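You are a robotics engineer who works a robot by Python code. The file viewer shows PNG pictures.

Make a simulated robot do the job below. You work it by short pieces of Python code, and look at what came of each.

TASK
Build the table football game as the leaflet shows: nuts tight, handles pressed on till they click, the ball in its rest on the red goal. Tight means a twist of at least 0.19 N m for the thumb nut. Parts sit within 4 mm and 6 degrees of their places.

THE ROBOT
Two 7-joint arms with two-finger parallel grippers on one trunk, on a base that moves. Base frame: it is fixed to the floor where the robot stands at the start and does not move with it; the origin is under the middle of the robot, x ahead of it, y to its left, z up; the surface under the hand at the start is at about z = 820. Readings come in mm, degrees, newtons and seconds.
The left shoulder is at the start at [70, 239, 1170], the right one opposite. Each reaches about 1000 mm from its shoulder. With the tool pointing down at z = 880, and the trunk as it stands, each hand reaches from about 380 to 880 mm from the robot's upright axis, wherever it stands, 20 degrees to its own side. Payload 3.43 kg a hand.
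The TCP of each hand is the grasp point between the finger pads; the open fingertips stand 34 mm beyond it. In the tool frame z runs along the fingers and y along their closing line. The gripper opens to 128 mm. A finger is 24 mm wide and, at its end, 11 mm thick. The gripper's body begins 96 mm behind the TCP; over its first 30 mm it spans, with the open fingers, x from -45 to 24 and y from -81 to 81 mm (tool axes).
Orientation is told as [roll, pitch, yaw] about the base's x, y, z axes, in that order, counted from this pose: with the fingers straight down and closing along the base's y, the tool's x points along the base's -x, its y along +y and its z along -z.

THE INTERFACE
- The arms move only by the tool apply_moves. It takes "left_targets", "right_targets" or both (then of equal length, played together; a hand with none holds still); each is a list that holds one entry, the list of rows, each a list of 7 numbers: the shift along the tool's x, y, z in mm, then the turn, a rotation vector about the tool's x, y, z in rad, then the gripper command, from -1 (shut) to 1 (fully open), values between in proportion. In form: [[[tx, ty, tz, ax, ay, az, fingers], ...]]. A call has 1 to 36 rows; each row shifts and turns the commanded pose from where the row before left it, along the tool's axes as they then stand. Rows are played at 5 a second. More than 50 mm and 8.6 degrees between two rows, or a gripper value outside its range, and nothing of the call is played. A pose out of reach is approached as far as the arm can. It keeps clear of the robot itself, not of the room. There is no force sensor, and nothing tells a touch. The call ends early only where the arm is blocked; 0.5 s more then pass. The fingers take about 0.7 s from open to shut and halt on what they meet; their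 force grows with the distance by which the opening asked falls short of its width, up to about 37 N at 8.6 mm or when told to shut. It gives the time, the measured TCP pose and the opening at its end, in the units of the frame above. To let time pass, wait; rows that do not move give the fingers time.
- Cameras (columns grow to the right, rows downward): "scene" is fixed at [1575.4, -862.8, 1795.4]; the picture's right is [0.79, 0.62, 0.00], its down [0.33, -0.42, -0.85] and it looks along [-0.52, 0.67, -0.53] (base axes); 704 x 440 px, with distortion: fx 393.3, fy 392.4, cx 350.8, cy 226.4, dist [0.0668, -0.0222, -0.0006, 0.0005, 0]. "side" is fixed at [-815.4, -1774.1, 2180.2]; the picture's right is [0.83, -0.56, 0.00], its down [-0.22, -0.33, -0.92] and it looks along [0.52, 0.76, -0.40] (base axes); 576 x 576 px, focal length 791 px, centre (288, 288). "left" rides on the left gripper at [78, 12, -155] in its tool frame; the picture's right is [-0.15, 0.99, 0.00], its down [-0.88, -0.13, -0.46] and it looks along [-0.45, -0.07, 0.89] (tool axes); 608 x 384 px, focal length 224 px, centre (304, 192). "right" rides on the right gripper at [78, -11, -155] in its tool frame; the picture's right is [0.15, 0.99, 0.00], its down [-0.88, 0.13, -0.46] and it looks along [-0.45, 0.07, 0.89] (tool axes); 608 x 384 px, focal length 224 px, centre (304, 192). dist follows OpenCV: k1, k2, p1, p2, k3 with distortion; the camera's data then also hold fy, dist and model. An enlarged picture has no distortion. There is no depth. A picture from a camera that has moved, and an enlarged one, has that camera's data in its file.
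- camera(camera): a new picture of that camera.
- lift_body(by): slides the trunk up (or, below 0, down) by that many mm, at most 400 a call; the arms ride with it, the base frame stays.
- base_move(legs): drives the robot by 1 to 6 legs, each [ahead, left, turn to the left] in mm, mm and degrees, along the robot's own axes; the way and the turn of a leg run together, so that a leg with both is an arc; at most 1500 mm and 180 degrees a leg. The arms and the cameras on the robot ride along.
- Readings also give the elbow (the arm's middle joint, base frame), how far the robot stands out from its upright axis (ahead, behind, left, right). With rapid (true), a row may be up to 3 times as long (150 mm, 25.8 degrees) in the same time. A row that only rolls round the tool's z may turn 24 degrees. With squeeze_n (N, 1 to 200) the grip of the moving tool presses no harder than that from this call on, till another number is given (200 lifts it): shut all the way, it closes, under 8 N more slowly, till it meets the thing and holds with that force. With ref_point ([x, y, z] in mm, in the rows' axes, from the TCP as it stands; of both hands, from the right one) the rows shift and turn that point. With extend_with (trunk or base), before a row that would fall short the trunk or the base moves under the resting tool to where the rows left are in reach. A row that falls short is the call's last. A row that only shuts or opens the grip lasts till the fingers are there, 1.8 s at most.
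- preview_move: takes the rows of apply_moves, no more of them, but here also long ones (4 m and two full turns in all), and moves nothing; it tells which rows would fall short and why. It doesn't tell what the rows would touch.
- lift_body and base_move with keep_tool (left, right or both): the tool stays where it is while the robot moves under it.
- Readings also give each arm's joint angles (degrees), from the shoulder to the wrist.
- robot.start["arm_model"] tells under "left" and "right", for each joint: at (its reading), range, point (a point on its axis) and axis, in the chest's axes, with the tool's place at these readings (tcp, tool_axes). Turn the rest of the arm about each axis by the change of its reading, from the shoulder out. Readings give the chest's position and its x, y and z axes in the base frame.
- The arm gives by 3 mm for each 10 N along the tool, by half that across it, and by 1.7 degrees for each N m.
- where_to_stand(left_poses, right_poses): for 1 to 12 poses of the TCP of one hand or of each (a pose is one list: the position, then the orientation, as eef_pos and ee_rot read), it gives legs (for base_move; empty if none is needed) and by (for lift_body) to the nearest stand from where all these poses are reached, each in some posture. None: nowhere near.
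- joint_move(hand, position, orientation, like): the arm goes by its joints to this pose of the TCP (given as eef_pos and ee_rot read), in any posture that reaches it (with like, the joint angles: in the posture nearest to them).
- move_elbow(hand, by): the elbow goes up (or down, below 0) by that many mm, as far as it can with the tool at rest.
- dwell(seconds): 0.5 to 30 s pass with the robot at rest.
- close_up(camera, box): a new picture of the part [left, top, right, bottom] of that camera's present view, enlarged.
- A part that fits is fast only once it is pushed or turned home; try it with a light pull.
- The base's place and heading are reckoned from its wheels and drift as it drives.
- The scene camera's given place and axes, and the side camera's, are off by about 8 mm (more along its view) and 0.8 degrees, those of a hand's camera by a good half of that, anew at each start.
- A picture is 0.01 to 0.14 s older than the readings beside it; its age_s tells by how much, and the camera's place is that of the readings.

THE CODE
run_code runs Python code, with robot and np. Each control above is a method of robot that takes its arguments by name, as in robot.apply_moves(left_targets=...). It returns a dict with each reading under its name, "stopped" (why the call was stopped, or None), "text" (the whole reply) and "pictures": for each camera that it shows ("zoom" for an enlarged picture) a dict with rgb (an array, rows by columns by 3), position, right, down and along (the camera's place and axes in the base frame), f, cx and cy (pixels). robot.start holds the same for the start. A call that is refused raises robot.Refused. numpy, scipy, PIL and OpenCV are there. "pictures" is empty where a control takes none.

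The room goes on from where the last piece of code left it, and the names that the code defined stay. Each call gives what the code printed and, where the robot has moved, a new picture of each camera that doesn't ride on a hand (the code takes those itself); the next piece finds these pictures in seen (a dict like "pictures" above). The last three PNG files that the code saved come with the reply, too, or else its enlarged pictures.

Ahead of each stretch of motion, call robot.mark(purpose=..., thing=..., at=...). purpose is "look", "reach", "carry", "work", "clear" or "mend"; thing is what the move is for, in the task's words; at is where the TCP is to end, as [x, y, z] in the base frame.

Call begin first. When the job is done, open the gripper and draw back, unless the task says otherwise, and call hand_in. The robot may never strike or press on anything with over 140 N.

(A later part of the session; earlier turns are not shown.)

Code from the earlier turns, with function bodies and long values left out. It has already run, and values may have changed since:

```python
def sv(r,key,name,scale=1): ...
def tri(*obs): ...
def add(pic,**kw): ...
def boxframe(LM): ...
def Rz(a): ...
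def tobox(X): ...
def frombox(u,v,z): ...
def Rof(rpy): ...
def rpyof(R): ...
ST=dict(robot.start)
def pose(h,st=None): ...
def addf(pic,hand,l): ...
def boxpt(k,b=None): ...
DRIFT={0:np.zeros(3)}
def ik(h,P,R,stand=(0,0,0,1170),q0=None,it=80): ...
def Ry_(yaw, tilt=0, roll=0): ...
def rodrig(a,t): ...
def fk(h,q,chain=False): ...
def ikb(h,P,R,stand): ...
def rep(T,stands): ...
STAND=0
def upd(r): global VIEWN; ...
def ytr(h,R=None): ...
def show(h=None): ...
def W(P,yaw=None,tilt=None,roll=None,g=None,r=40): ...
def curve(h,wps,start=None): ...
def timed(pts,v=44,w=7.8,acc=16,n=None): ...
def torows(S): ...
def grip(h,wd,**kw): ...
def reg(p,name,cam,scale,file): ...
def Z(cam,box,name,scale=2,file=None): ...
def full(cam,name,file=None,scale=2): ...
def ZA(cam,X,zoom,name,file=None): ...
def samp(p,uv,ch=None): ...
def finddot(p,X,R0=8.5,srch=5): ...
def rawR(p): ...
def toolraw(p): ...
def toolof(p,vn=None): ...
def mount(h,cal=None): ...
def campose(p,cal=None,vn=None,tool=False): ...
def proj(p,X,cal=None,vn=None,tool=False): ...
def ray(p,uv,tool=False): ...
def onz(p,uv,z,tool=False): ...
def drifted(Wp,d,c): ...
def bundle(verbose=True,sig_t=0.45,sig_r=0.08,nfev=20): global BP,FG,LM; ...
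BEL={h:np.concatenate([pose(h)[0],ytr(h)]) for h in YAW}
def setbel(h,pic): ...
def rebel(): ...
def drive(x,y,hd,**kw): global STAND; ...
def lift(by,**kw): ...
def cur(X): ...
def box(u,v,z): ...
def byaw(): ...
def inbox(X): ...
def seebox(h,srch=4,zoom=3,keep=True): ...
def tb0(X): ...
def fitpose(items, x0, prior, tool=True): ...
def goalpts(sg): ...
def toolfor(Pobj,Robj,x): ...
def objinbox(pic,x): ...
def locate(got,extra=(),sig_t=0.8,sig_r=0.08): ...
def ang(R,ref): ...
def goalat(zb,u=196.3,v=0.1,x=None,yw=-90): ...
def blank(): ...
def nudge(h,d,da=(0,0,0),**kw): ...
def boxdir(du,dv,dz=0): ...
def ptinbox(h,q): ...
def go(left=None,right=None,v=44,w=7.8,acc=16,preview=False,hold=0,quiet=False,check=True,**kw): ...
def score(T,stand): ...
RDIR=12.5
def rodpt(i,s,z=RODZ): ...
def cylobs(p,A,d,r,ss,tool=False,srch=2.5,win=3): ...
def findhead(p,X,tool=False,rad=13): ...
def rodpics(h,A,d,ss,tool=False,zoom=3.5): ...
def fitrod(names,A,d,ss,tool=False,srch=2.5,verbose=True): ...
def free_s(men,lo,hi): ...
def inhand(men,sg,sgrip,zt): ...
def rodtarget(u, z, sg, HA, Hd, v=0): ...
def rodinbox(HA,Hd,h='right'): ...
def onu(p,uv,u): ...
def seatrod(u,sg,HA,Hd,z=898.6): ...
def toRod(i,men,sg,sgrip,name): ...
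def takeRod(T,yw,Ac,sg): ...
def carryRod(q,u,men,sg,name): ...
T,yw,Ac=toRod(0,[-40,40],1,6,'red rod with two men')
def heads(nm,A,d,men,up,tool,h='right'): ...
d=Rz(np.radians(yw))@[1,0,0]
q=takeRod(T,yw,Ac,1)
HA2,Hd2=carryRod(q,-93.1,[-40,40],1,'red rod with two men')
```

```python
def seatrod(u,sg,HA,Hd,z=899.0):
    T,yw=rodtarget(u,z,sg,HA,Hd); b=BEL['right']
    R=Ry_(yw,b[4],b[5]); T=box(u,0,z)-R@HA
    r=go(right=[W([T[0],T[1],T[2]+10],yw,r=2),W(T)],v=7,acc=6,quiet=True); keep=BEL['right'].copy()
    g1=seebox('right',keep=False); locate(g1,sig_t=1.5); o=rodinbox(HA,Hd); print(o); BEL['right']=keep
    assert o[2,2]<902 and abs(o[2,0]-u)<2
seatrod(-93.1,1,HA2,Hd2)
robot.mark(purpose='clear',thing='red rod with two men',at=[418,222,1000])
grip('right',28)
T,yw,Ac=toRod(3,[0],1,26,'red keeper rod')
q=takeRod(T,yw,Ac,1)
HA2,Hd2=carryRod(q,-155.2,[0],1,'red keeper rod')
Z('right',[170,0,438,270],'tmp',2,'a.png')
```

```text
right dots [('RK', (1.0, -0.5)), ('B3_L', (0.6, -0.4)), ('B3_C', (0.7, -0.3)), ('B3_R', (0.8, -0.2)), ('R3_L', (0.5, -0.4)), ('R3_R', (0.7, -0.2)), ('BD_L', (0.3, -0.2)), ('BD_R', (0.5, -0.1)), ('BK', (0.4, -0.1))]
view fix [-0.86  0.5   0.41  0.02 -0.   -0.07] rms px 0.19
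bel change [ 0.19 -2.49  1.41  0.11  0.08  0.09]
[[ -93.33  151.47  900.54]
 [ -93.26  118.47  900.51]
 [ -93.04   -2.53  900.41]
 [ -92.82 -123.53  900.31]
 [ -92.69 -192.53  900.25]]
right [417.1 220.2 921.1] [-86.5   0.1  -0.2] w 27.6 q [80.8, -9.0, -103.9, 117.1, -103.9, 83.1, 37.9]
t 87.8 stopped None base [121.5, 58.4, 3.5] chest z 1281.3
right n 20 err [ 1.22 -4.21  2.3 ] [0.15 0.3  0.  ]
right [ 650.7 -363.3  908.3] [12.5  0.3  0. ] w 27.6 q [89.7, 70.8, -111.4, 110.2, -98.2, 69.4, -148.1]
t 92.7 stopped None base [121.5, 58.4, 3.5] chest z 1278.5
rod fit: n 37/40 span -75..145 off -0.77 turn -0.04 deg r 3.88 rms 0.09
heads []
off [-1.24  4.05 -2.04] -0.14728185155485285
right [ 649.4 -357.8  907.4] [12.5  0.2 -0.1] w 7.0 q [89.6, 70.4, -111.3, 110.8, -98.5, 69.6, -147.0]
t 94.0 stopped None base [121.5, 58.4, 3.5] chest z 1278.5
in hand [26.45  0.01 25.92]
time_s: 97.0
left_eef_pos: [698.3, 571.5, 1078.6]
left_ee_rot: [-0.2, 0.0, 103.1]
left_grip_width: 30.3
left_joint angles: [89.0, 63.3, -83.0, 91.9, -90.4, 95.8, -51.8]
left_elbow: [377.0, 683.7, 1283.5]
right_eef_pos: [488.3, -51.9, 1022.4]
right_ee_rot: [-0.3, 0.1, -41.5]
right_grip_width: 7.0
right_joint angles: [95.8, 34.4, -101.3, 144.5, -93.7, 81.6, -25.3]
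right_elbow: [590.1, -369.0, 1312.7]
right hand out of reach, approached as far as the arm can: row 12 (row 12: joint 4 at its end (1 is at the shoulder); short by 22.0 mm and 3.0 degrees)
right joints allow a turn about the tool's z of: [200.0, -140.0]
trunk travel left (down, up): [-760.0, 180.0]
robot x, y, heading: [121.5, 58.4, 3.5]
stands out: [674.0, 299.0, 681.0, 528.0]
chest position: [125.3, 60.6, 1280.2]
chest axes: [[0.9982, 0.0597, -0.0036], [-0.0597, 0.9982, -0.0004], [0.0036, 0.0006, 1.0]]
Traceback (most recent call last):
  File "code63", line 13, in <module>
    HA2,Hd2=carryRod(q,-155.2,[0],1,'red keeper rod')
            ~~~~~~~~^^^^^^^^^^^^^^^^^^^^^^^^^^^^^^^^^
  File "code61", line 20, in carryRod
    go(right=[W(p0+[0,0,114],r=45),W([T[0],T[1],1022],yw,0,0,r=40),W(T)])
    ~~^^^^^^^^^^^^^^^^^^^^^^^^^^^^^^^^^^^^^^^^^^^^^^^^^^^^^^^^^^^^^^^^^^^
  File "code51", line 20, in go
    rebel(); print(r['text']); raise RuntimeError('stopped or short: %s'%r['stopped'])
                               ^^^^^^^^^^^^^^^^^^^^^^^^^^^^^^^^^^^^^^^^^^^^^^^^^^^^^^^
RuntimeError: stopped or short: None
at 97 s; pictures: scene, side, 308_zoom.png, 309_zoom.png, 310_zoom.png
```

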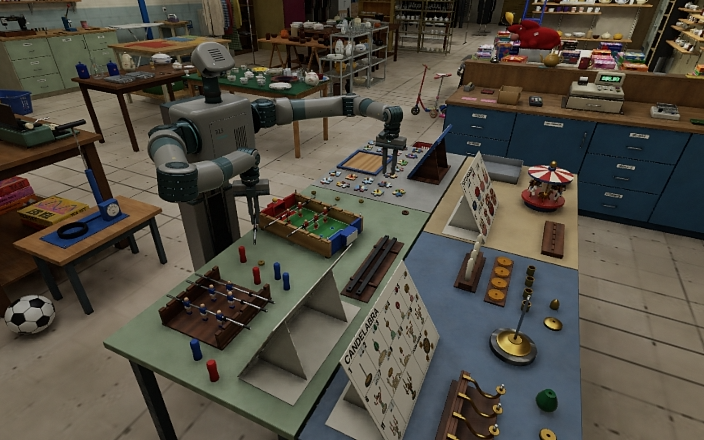

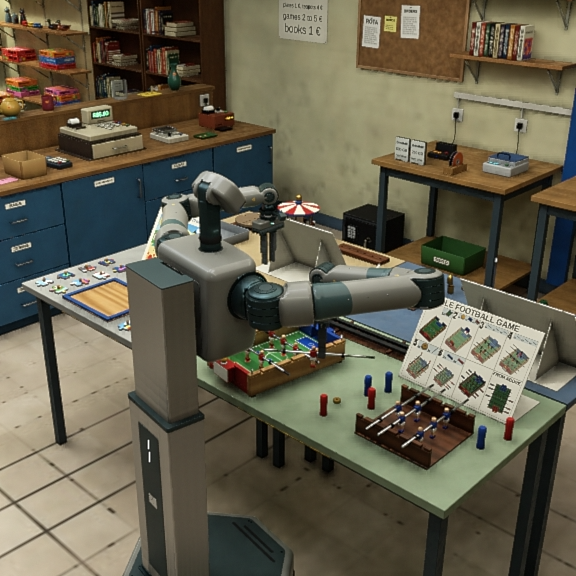

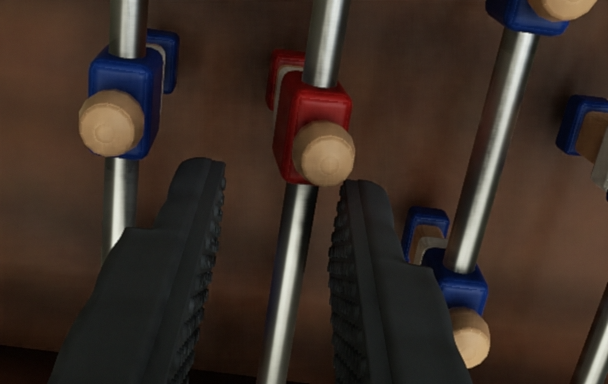

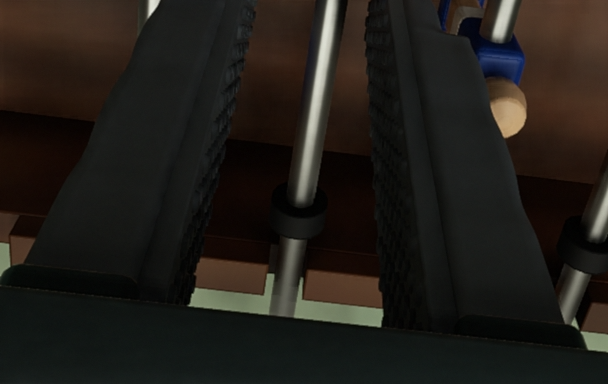

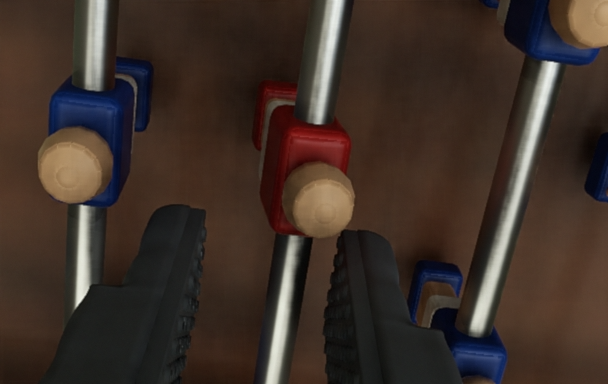

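```python
def shoulder(h):
    c=np.array(ST['chest position']); ax=np.array(ST['chest axes']); return c+65*ax[0]+(239 if h=='left' else -239)*ax[1]
_curve0=curve
def curve(h,wps,start=None):
    pts=_curve0(h,wps,start); S=shoulder(h)
    seg=np.linalg.norm(np.diff(pts[:,:3],axis=0),axis=1)
    if seg.sum()<120: return pts
    wr=np.array([p[:3]-236*Ry_(*p[3:6])[:,2] for p in pts])-S; hd=np.hypot(wr[:,0],wr[:,1]); need=np.sqrt(np.maximum(365**2-wr[:,2]**2,0))
    push=np.maximum(need-hd,0)
    if push.max()>0:
        sh=np.concatenate([[0],np.cumsum(np.linalg.norm(np.diff(pts[:,:2],axis=0),axis=1))])
        env=np.max(push[None,:]*np.exp(-((sh[:,None]-sh[None,:])/160)**2),axis=1)
        f=np.clip(np.minimum(sh,sh[-1]-sh)/110,0,1); env*=f*f*(3-2*f)
        pts=pts.copy(); pts[:,:2]+=wr[:,:2]/hd[:,None]*env[:,None]
    return pts
def timed(pts,v=44,w=7.8,acc=16,n=None):
    d=np.diff(pts,axis=0); dl=np.linalg.norm(d[:,:3],axis=1); cost=np.maximum.reduce([dl/v,np.linalg.norm(d[:,3:6],axis=1)/w,np.abs(d[:,6])/60])+1e-9
    if CREEP and dl.sum()>60:
        togo=np.cumsum(dl[::-1])[::-1]; cost=np.maximum(cost,dl/np.minimum(v,9+togo*0.9))
    s=np.concatenate([[0],np.cumsum(cost)]); L=s[-1]; ta=max(v/acc,1.0)
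    T=L+ta if L>ta else 2*np.sqrt(L*ta); N=max(int(np.ceil(T)),1)
    if n is None: n=N
    tt=np.linspace(0,1,400); fr=min(ta/T,0.5); vel=np.minimum(1,np.minimum(tt,1-tt)/fr); u=np.concatenate([[0],np.cumsum((vel[1:]+vel[:-1])/2)]); u/=u[-1]
    ss=np.interp(np.linspace(0,1,n+1),tt,u)*L
    return np.stack([np.interp(ss,s,pts[:,k]) for k in range(7)],1)
CREEP=True
sg=1;u=-155.2;men=[0]
HA=np.array([q[0],0,q[2]]); Hd=np.array([-sg,0,0.]); T,yw=rodtarget(u,913,sg,HA,Hd)
robot.mark(purpose='carry',thing='red keeper rod',at=(T-[0,0,13]).tolist())
go(right=[W([480,90,1022],-65,0,0,r=70),W([T[0],T[1],1015],yw,0,0,r=40),W(T)])
def measRod(q,men,sg):
    g1=seebox('right',keep=False); locate(g1,sig_t=1.5)
    HA2,Hd2,hs,nm=inhand(men,sg,sg*q[0],q[2])
    if hs: HA2=HA2+Hd2*np.mean([h[1] for h in hs])
    print(HA2,Hd2*100); print(rodinbox(HA2,Hd2)); return HA2,Hd2
HA2,Hd2=measRod(q,men,sg)
Z('right',[170,0,438,270],'tmp',2,'a.png')
```

```text
right n 13 err [ 2.86 -0.28 -0.62] [-0.13  0.1  -0.2 ]
right [359.2 198.3 938.3] [-86.6   0.1  -0.2] w 7.0 q [85.6, -13.3, -106.2, 125.7, -102.6, 80.2, 50.7]
t 100.4 stopped None base [121.5, 58.4, 3.5] chest z 1280.2
right dots [('RD_R', (0.4, -1.1)), ('B3_L', (-0.1, -1.5)), ('B3_C', (-0.1, -1.1)), ('B3_R', (0.0, -0.8)), ('R3_L', (-0.6, -1.5)), ('R3_C', (-0.5, -1.1)), ('R3_R', (-0.4, -0.7)), ('BD_L', (-1.1, -1.3)), ('BD_R', (-1.0, -0.8)), ('BK', (-1.4, -1.0))]
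view fix [-0.77  1.38  1.06  0.04 -0.09 -0.04] rms px 0.19
bel change [ 2.13  1.47  0.38 -0.1   0.03 -0.16]
rod fit: n 20/35 span -75..130 off 0.06 turn -0.13 deg r 3.93 rms 0.10
heads [(0, 0.5, 2.7, 133)]
[25.95 -0.06 25.92] [-100.      0.22    0.  ]
[[-153.15  154.82  913.3 ]
 [-153.13  121.82  913.32]
 [-153.08    0.82  913.37]
 [-153.02 -120.18  913.43]
 [-152.99 -189.18  913.46]]
at 100 s; pictures: scene, side, a.png
```

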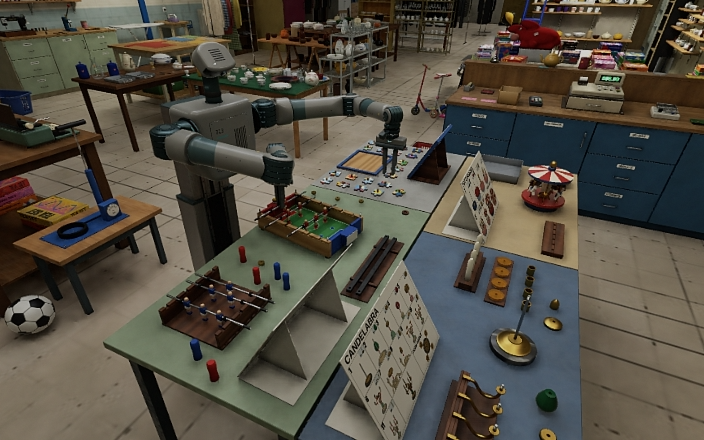

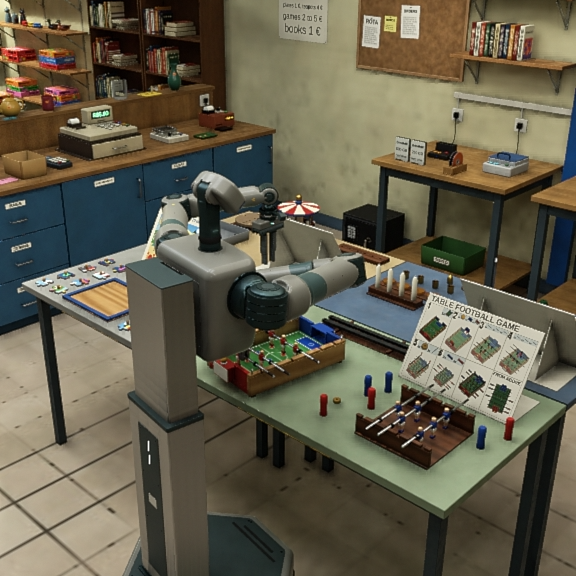

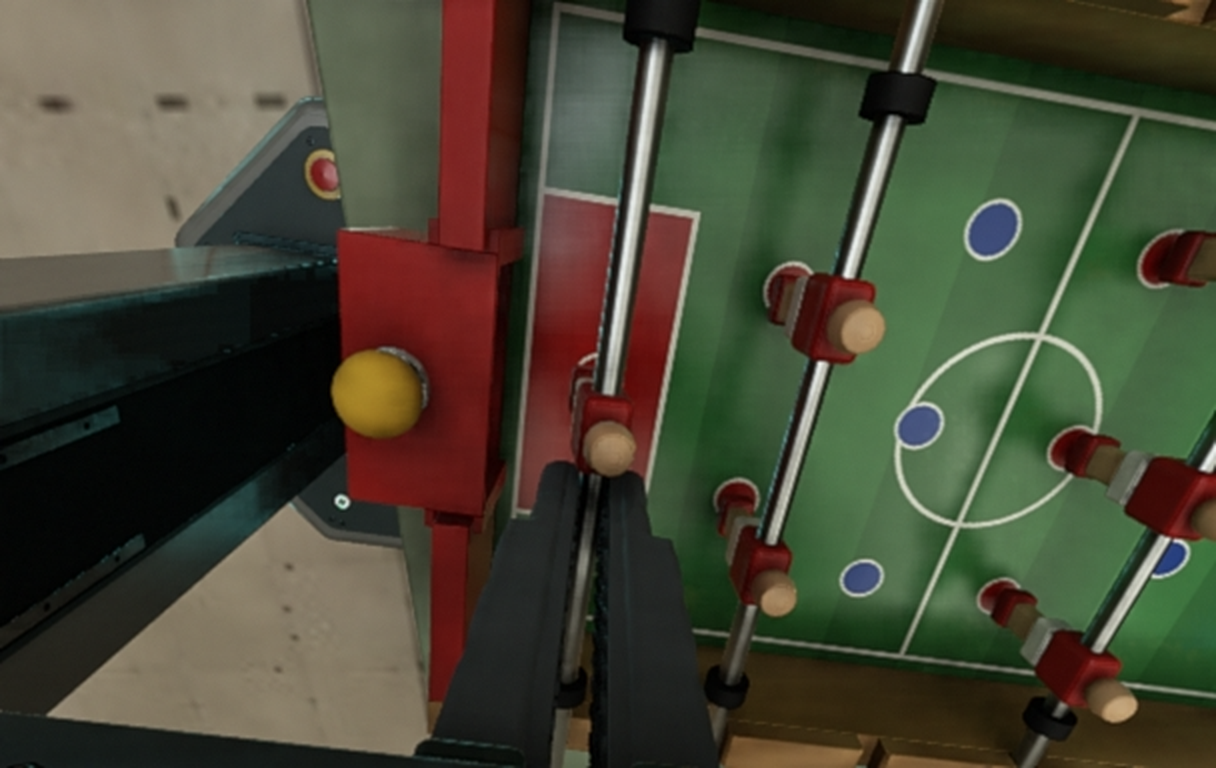

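```python
def seatrod(u,sg,HA,Hd,z=899.0,roll=None,gain=0.8):
    T,yw=rodtarget(u,z,sg,HA,Hd); b=BEL['right']; ro=b[5] if roll is None else roll
    R=Ry_(yw,b[4],ro); now=ptinbox('right',HA); T=box(u+(1-gain)*(now[0]-u),(1-gain)*now[1],z)-R@HA
    r=go(right=[W([T[0],T[1],T[2]+10],yw,None,ro,r=2),W(T)],v=7,acc=6,w=4,quiet=True); keep=BEL['right'].copy()
    g1=seebox('right',keep=False); locate(g1,sig_t=1.5); o=rodinbox(HA,Hd); print(o); BEL['right']=keep
    assert o[2,2]<902 and abs(o[2,0]-u)<2
seatrod(-155.2,1,HA2,Hd2,roll=8.5)
ZA('scene',box(-120,0,900),7,'tmp','b.png')
```

```text
right dots [('RD_L', (-0.2, -1.0)), ('RD_R', (-0.2, -0.9)), ('B3_L', (-0.4, -1.0)), ('B3_C', (-0.4, -0.9)), ('B3_R', (-0.4, -0.7)), ('R3_L', (-0.6, -1.0)), ('R3_C', (-0.6, -0.8)), ('R3_R', (-0.6, -0.7)), ('BD_L', (-1.1, -1.0)), ('BK', (-1.1, -0.8))]
view fix [-0.11  1.01  0.41  0.   -0.07 -0.02] rms px 0.28
bel change [ 0.32 -1.81  0.01  0.01  0.03  0.18]
[[-154.52  152.32  898.79]
 [-154.51  119.32  898.84]
 [-154.49   -1.68  899.01]
 [-154.47 -122.68  899.18]
 [-154.46 -191.68  899.27]]
at 102 s; pictures: scene, side, b.png
```

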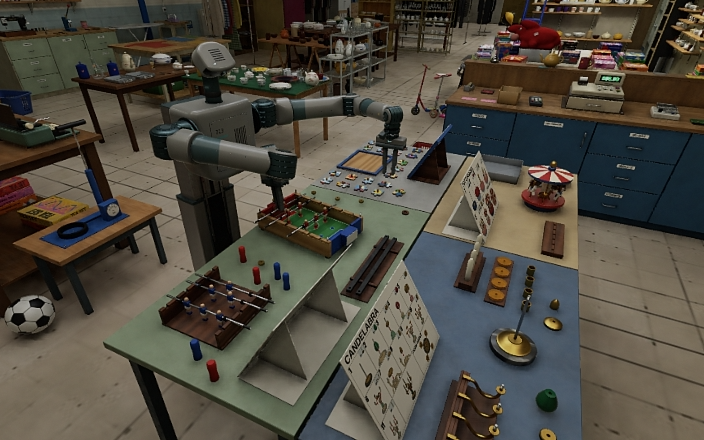

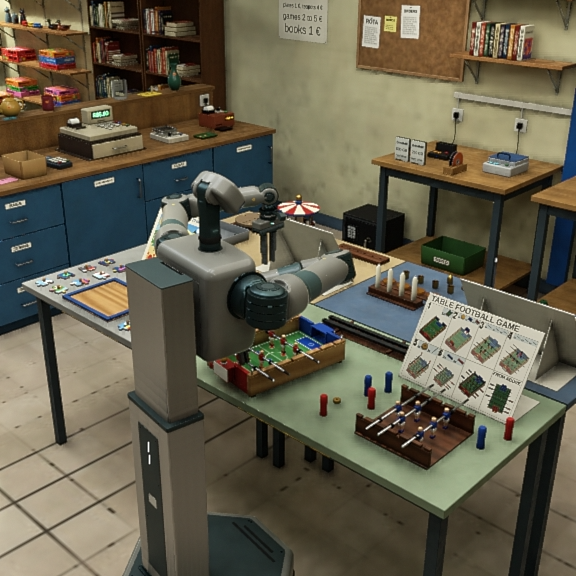

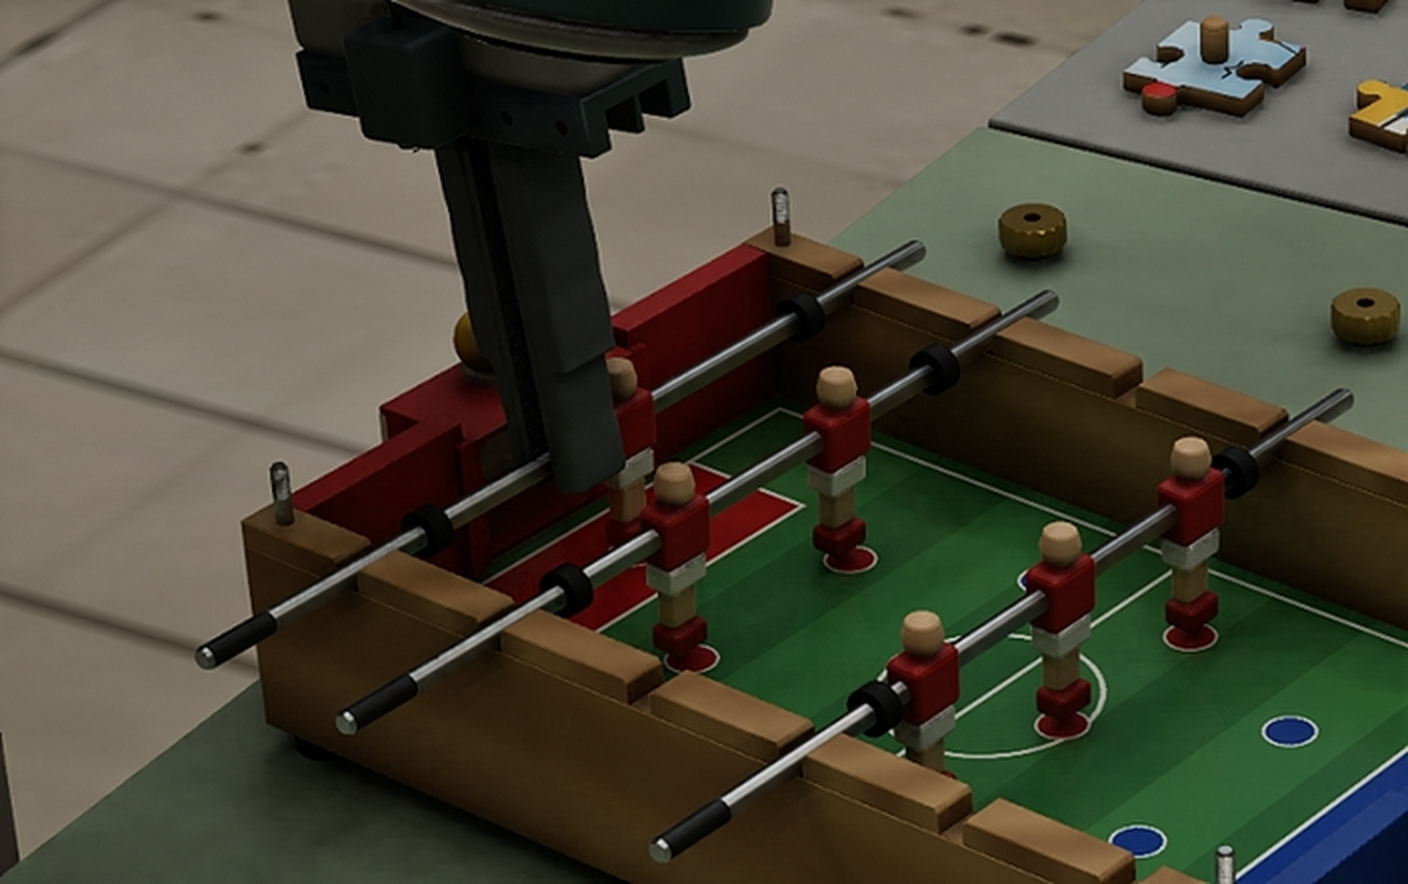

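```python
def carryRod(q,u,men,sg,name):
    HA=np.array([q[0],0,q[2]]); Hd=np.array([-sg,0,0.]); T,yw=rodtarget(u,913,sg,HA,Hd)
    robot.mark(purpose='carry',thing=name,at=(T-[0,0,13]).tolist()); p0=BEL['right'][:3]
    go(right=[W(p0+[0,0,114],r=45),W([T[0],T[1],1024],yw,0,0,r=35),W(T)])
    return measRod(q,men,sg)
robot.mark(purpose='clear',thing='red keeper rod',at=[352,198,1000])
grip('right',22)
T,yw,Ac=toRod(4,[-68,0,68],-1,34,'blue rod with three men')
Z('right',[170,0,438,270],'tmp',2,'a.png')
```

```text
right [354.  197.2 922.5] [-86.6   0.2   8.5] w 21.9 q [85.8, -18.6, -110.9, 127.7, -109.9, 84.8, 59.5]
t 102.2 stopped None base [121.5, 58.4, 3.5] chest z 1280.2
right n 23 err [ 0.63 -3.04 -3.2 ] [-0.05 -0.2  -0.2 ]
right [ 667.  -401.9  902.8] [-167.7   -0.2   -0.2] w 26.9 q [90.5, 71.7, -112.5, 103.9, -95.5, 68.2, 24.3]
t 107.7 stopped None base [121.5, 58.4, 3.5] chest z 1277.7
rod fit: n 10/17 span -25..135 off 0.32 turn -0.04 deg r 3.92 rms 0.08
heads [(68, 1.84, 0.57, 134)]
off [0.82 3.64 3.29] 0.013234954727948889
at 108 s; pictures: scene, side, a.png
```

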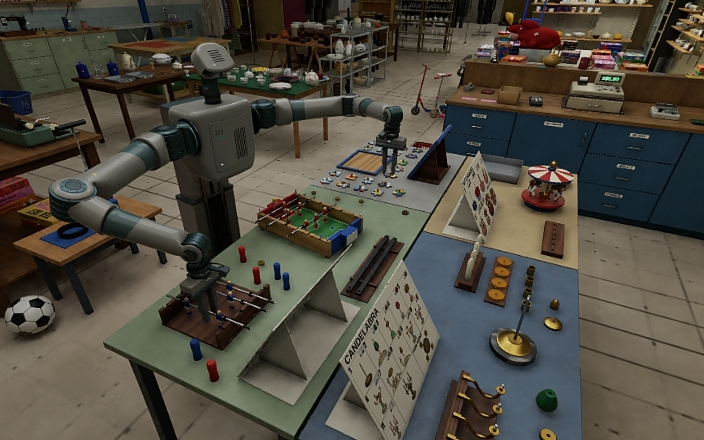

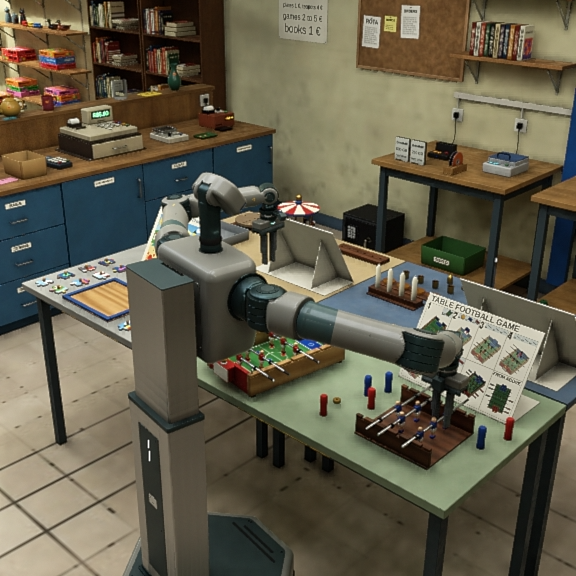

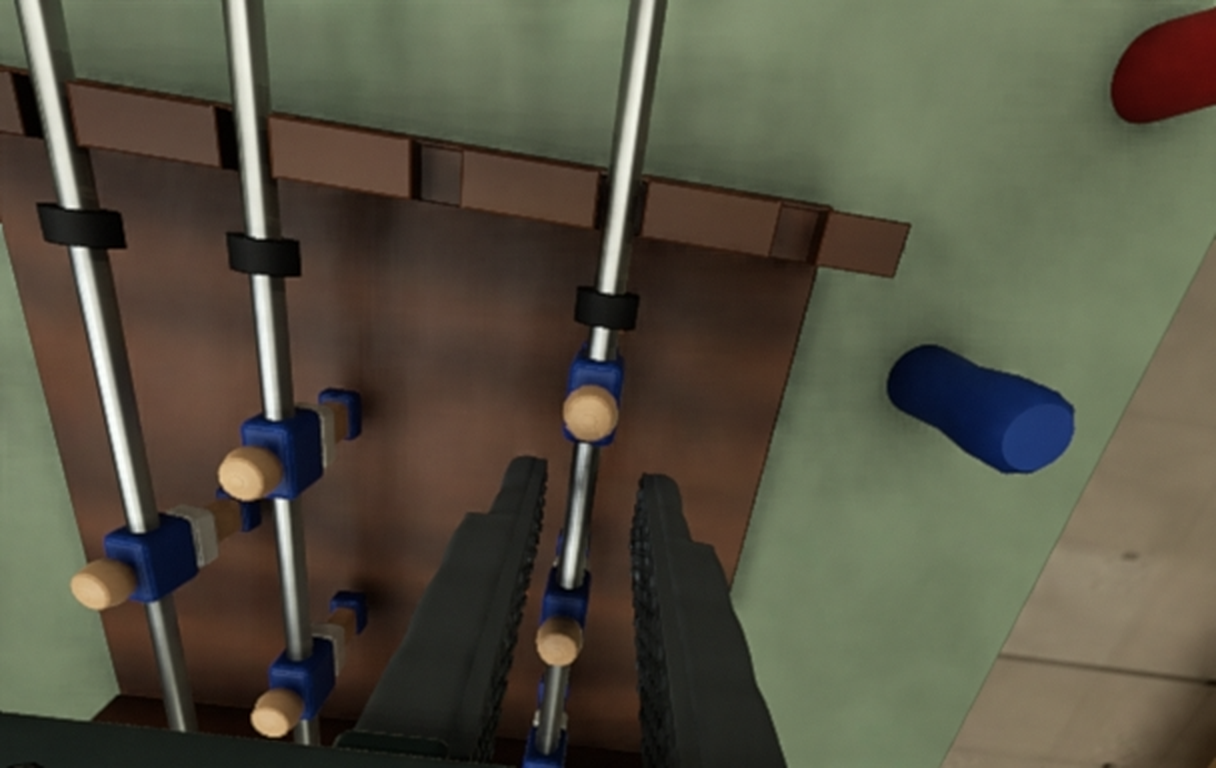

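```python
q=takeRod(T,yw,Ac,-1)
HA2,Hd2=carryRod(q,-31.04,[-68,0,68],-1,'blue rod with three men')
Z('right',[170,0,438,270],'tmp',2,'a.png')
```

```text
right [ 665.9 -396.8  907. ] [-167.7   -0.1   -0.2] w 6.5 q [90.8, 71.6, -112.2, 104.6, -95.5, 68.9, 25.1]
t 109.1 stopped None base [121.5, 58.4, 3.5] chest z 1277.7
in hand [-32.52   0.07  23.88]
right n 24 err [-0.74  2.22  1.92] [-0.13  0.3   0.1 ]
right [475.9 267.3 938.8] [-86.6   0.3   0.1] w 6.5 q [88.3, -11.8, -104.7, 104.4, -95.4, 76.9, 27.0]
t 114.5 stopped None base [121.5, 58.4, 3.5] chest z 1279.0
right dots [('RK', (1.2, -0.2)), ('RD_L', (1.1, -0.3)), ('RD_R', (1.1, -0.1)), ('R3_L', (0.8, -0.3)), ('BD_L', (0.7, -0.3)), ('BD_R', (0.7, -0.2)), ('BK', (0.8, -0.2))]
view fix [-0.87  0.41  0.47  0.01  0.04 -0.02] rms px 0.18
bel change [-0.63  2.25  1.42 -0.02  0.27 -0.03]
rod fit: n 7/16 span -45..135 off 0.90 turn -0.49 deg r 3.84 rms 0.05
heads [(68, 0.05, 1.09, 131)]
[-32.47   0.9   23.88] [100.    -0.85   0.  ]
[[ -29.42 -151.77  915.31]
 [ -29.68 -118.78  915.15]
 [ -30.66    2.22  914.57]
 [ -31.63  123.21  913.99]
 [ -32.19  192.21  913.66]]
at 115 s; pictures: scene, side, a.png
```

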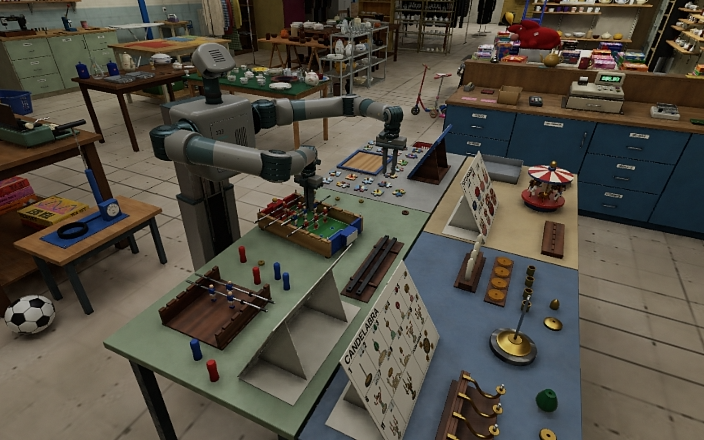

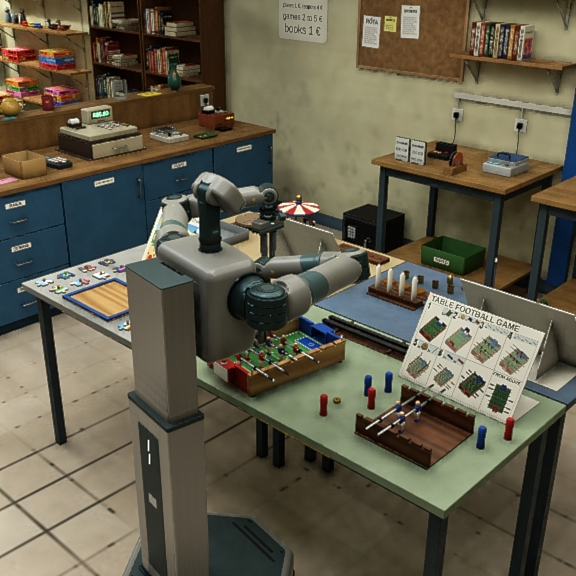

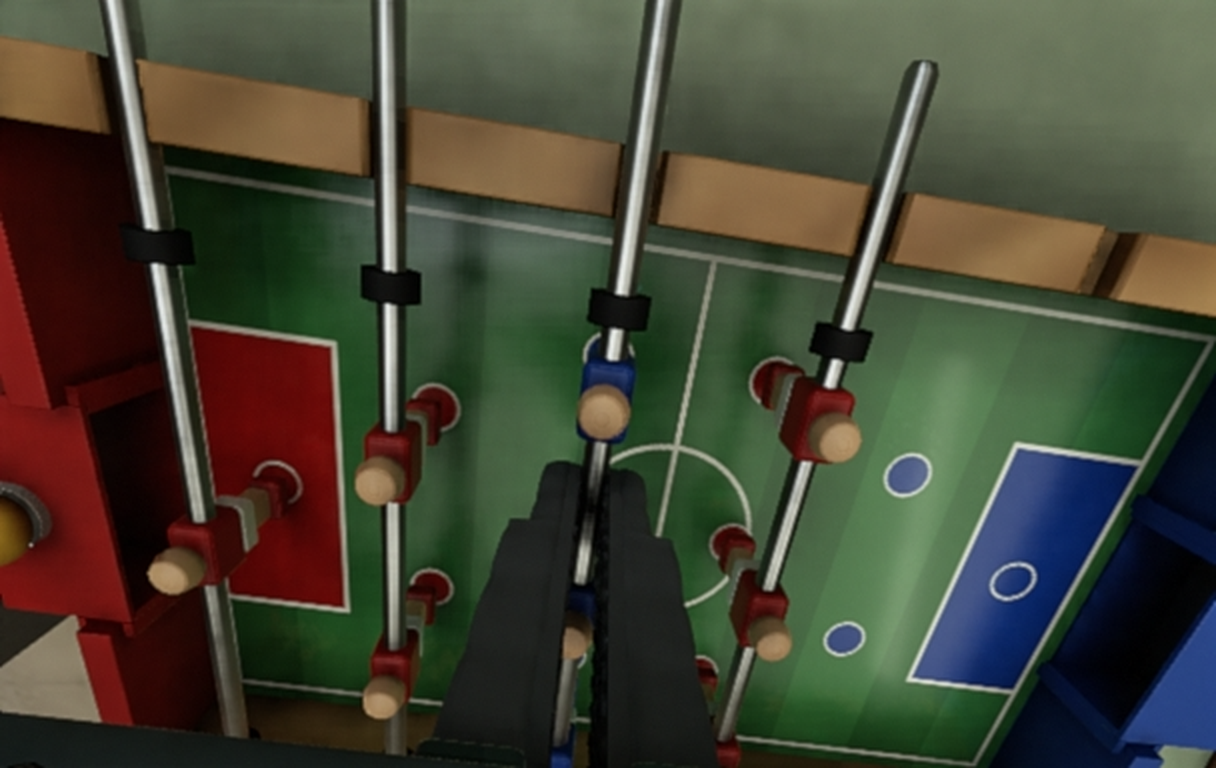

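```python
HA2=np.array([-32.47,0.2,23.88]); Hd2=np.array([1,-0.003,0])
seatrod(-31.04,-1,HA2,Hd2,roll=-2,gain=0.6)
robot.mark(purpose='clear',thing='blue rod with three men',at=[476,265,1000])
grip('right',26)
BEL['right'][:3]+=[0,-2.5,-1]
T,yw,Ac=toRod(2,[-40,40],-1,4,'blue rod with two men')
q=takeRod(T,yw,Ac,-1)
HA2,Hd2=carryRod(q,93.1,[-40,40],-1,'blue rod with two men')
Z('right',[170,0,438,270],'tmp',2,'a.png')
```

```text
right dots [('RK', (1.3, -0.5)), ('RD_L', (1.0, -0.6)), ('RD_R', (1.1, -0.3)), ('R3_L', (0.5, -0.7)), ('BD_L', (0.2, -0.5)), ('BD_R', (0.2, -0.2)), ('BK', (0.1, -0.3))]
view fix [-0.74  0.89  0.92  0.    0.01 -0.06] rms px 0.21
bel change [-0.05  1.77  2.79  0.19 -0.24  0.07]
[[ -30.47 -151.25  901.75]
 [ -30.58 -118.25  901.73]
 [ -30.97    2.75  901.66]
 [ -31.37  123.75  901.59]
 [ -31.59  192.75  901.55]]
right [477.3 265.5 921. ] [-86.6   0.1  -2.1] w 25.8 q [86.3, -11.1, -105.6, 103.0, -95.4, 75.6, 24.9]
t 117.3 stopped None base [121.5, 58.4, 3.5] chest z 1277.4
right n 21 err [ 0.62  3.39 -0.6 ] [ 0.25  0.2  -0.3 ]
right [ 619.8 -319.8  905.4] [-167.4    0.2   -0.3] w 28.2 q [88.4, 69.6, -111.6, 117.6, -101.5, 69.7, 40.8]
t 122.3 stopped None base [121.5, 58.4, 3.5] chest z 1282.2
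rod fit: n 17/24 span -80..80 off 0.77 turn -0.11 deg r 4.06 rms 0.07
heads [(40, 1.26, 0.66, 136)]
off [ 0.13 -1.86  0.86] -0.43250241442709125
right [ 619.3 -321.6  904.9] [-167.8    0.3    0.1] w 6.7 q [88.2, 69.6, -111.6, 117.6, -102.0, 69.9, 41.5]
t 123.8 stopped None base [121.5, 58.4, 3.5] chest z 1282.2
in hand [-4.22  0.12 23.15]
right n 21 err [ 1.41 -2.57 -1.75] [-0.33  0.4  -0.1 ]
right [603.7 241.9 934.4] [-86.8   0.4  -0.1] w 6.7 q [88.2, -4.5, -104.3, 91.6, -92.4, 76.0, 6.7]
t 129.4 stopped None base [121.5, 58.4, 3.5] chest z 1277.4
right dots [('RD_L', (0.6, -0.9)), ('B3_L', (0.5, -1.0)), ('B3_C', (0.4, -0.9)), ('B3_R', (0.4, -0.9)), ('R3_L', (0.1, -1.0)), ('R3_R', (0.3, -0.9)), ('BK', (0.3, -0.9))]
view fix [-0.11  0.9   0.09  0.03  0.09 -0.03] rms px 0.45
bel change [ 1.78 -1.3  -2.34 -0.23  0.29 -0.17]
rod fit: n 15/22 span -80..80 off 0.20 turn -0.26 deg r 3.84 rms 0.08
heads [(40, -0.11, 0.83, 132)]
[-4.33  0.2  23.15] [100.    -0.45   0.  ]
[[  94.97 -155.63  911.46]
 [  94.96 -122.63  911.29]
 [  94.91   -1.63  910.68]
 [  94.86  119.37  910.07]
 [  94.83  188.37  909.72]]
at 129 s; pictures: scene, side, a.png
```

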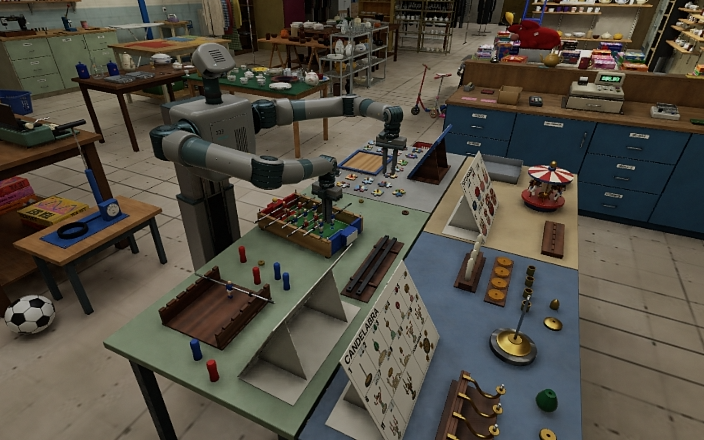

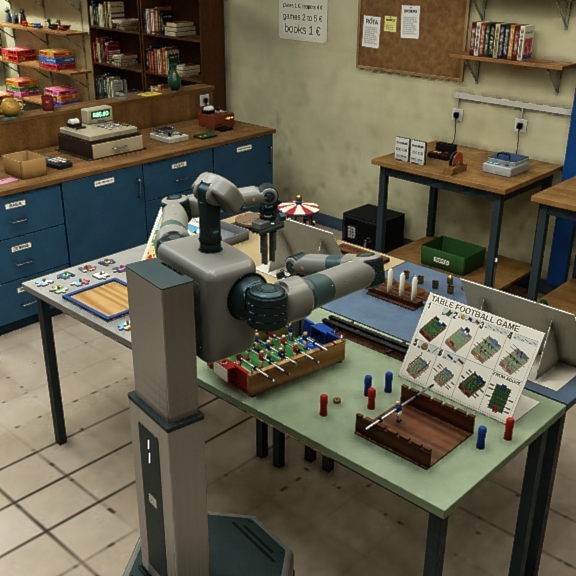

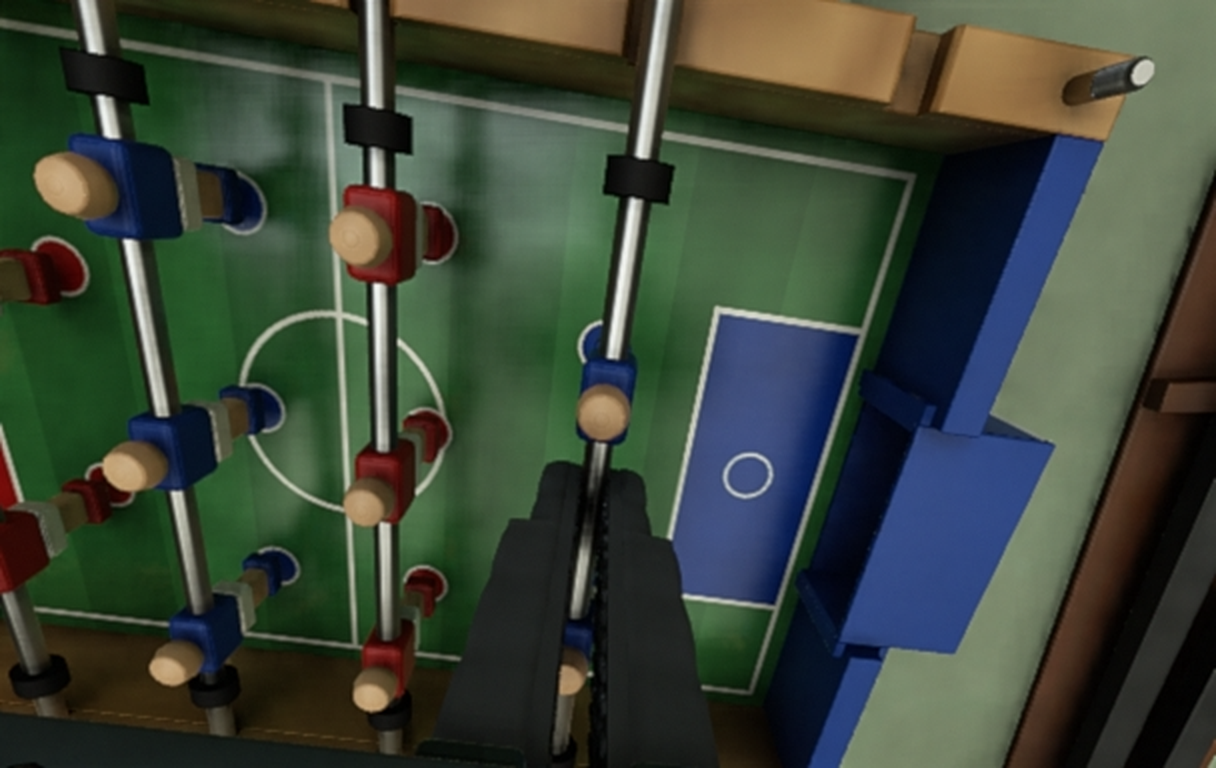

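```python
seatrod(93.1,-1,HA2,Hd2,roll=-1.5,gain=0.8)
robot.mark(purpose='clear',thing='blue rod with two men',at=[602,244,1000])
grip('right',26)
T,yw,Ac=toRod(1,[0],-1,27,'blue keeper rod')
Z('right',[170,0,438,270],'tmp',2,'b.png')
q=takeRod(T,yw,Ac,-1)
HA2,Hd2=carryRod(q,155.2,[0],-1,'blue keeper rod')
Z('right',[170,0,438,270],'tmp',2,'a.png')
```

```text
right dots [('RD_L', (1.7, -0.7)), ('B3_L', (1.5, -0.7)), ('B3_R', (1.5, -0.3)), ('R3_L', (0.9, -0.7)), ('R3_R', (1.3, -0.2)), ('BK', (0.9, -0.2))]
view fix [-0.93  0.56  0.68  0.02  0.05 -0.1 ] rms px 0.55
bel change [ 0.09 -0.09  0.11  0.08 -0.17  0.18]
[[  93.83 -154.35  899.4 ]
 [  93.79 -121.35  899.33]
 [  93.63   -0.35  899.09]
 [  93.47  120.65  898.85]
 [  93.37  189.65  898.72]]
right [603.8 243.4 921.2] [-86.5   0.3  -1.4] w 25.6 q [86.8, -4.7, -104.7, 90.3, -92.3, 75.5, 5.6]
t 131.1 stopped None base [121.5, 58.4, 3.5] chest z 1277.4
right n 19 err [ 0.02  1.83 -1.5 ] [ 0.25 -0.3  -0.  ]
right [ 632.4 -274.6  904.5] [-167.4   -0.3   -0. ] w 26.9 q [89.5, 63.5, -112.7, 118.4, -102.1, 69.6, 47.9]
t 135.8 stopped None base [121.5, 58.4, 3.5] chest z 1278.7
rod fit: n 25/30 span -75..125 off 0.20 turn 0.03 deg r 3.95 rms 0.08
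heads []
off [-0.28 -1.06  1.61] -0.2571265288310087
right [ 631.9 -273.5  904.4] [-167.4   -0.2    0. ] w 6.8 q [89.5, 63.4, -112.7, 118.3, -102.1, 69.7, 48.1]
t 136.4 stopped None base [121.5, 58.4, 3.5] chest z 1278.6
in hand [-27.61   0.84  22.25]
right n 21 err [ 3.77 -2.73  1.55] [-0.13 -0.5   0.  ]
right [666.6 268.9 936.8] [-86.6  -0.5   0. ] w 6.8 q [87.0, -7.8, -103.0, 76.5, -90.1, 76.5, -5.4]
t 141.1 stopped None base [121.5, 58.4, 3.5] chest z 1280.2
right dots [('B3_L', (2.0, -0.6)), ('B3_C', (1.9, -0.3)), ('B3_R', (1.9, -0.1)), ('R3_L', (1.6, -0.6)), ('R3_R', (1.6, -0.2)), ('BD_R', (1.4, -0.3))]
view fix [-1.14  0.74  0.74  0.01  0.06 -0.01] rms px 0.20
bel change [ 3.66 -1.59  1.93 -0.11 -0.46 -0.04]
rod fit: n 21/29 span -80..130 off 0.25 turn -0.21 deg r 3.76 rms 0.11
heads []
[-27.61   0.25  22.25] [100.    -0.37   0.  ]
[[ 159.19 -155.63  913.46]
 [ 159.14 -122.63  913.73]
 [ 158.93   -1.64  914.7 ]
 [ 158.73  119.36  915.68]
 [ 158.62  188.36  916.23]]
at 141 s; pictures: scene, side, b.png, a.png
```

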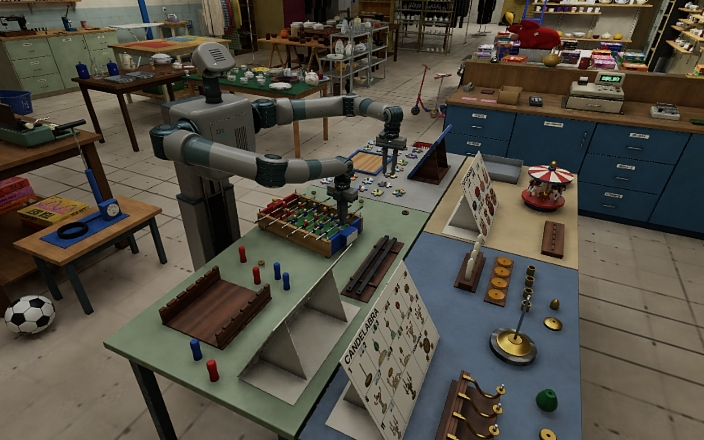

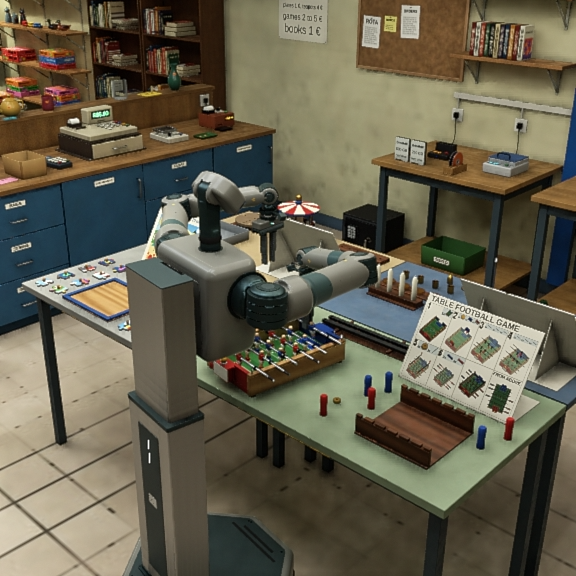

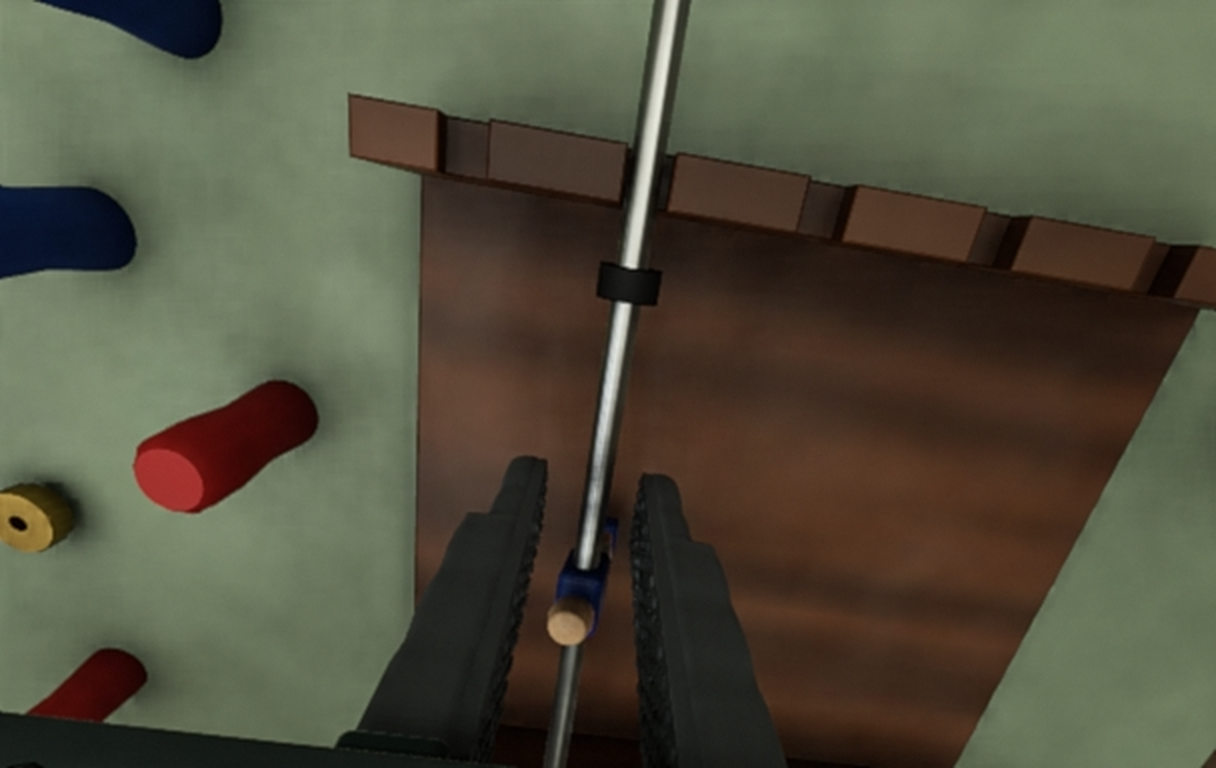

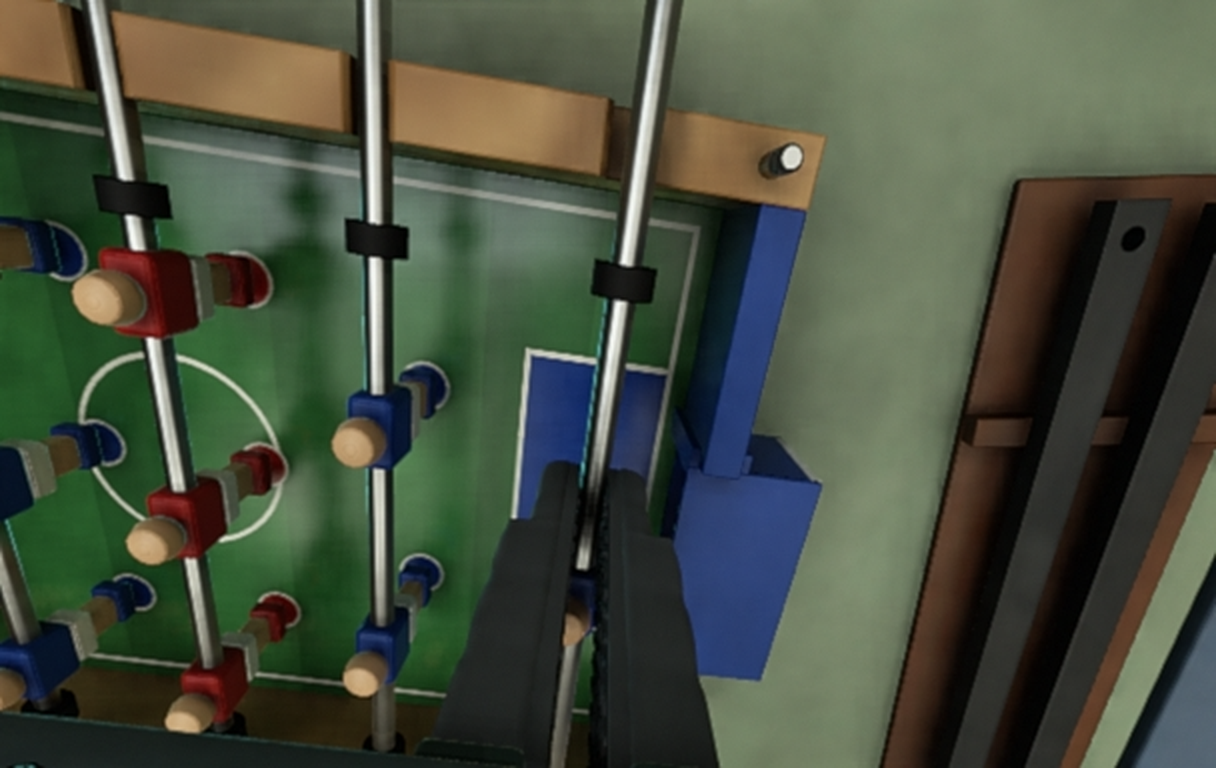

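```python
seatrod(155.2,-1,HA2,Hd2,roll=-6,gain=0.85)
grip('right',24)
Z('right',[170,0,438,270],'tmp',2,'a.png')
ZA('scene',box(0,0,900),6,'sm1','b.png')
```

```text
right dots [('B3_C', (0.1, -0.4)), ('B3_R', (0.1, -0.4)), ('R3_L', (0.1, -0.5)), ('R3_C', (0.0, -0.5)), ('R3_R', (0.0, -0.4)), ('BD_L', (0.0, -0.5)), ('BD_R', (-0.0, -0.4))]
view fix [0.06 0.56 0.18 0.   0.   0.01] rms px 0.06
bel change [-0.78  2.72  0.75  0.17  0.23 -0.  ]
[[ 155.67 -151.58  899.18]
 [ 155.58 -118.58  899.33]
 [ 155.23    2.42  899.86]
 [ 154.88  123.42  900.39]
 [ 154.69  192.42  900.7 ]]
right [663.6 272.8 922.3] [-86.6  -0.1  -6. ] w 24.1 q [84.3, -9.1, -102.0, 70.0, -85.8, 78.5, -11.5]
t 143.6 stopped None base [121.5, 58.4, 3.5] chest z 1280.2
at 144 s; pictures: scene, side, a.png, b.png
```

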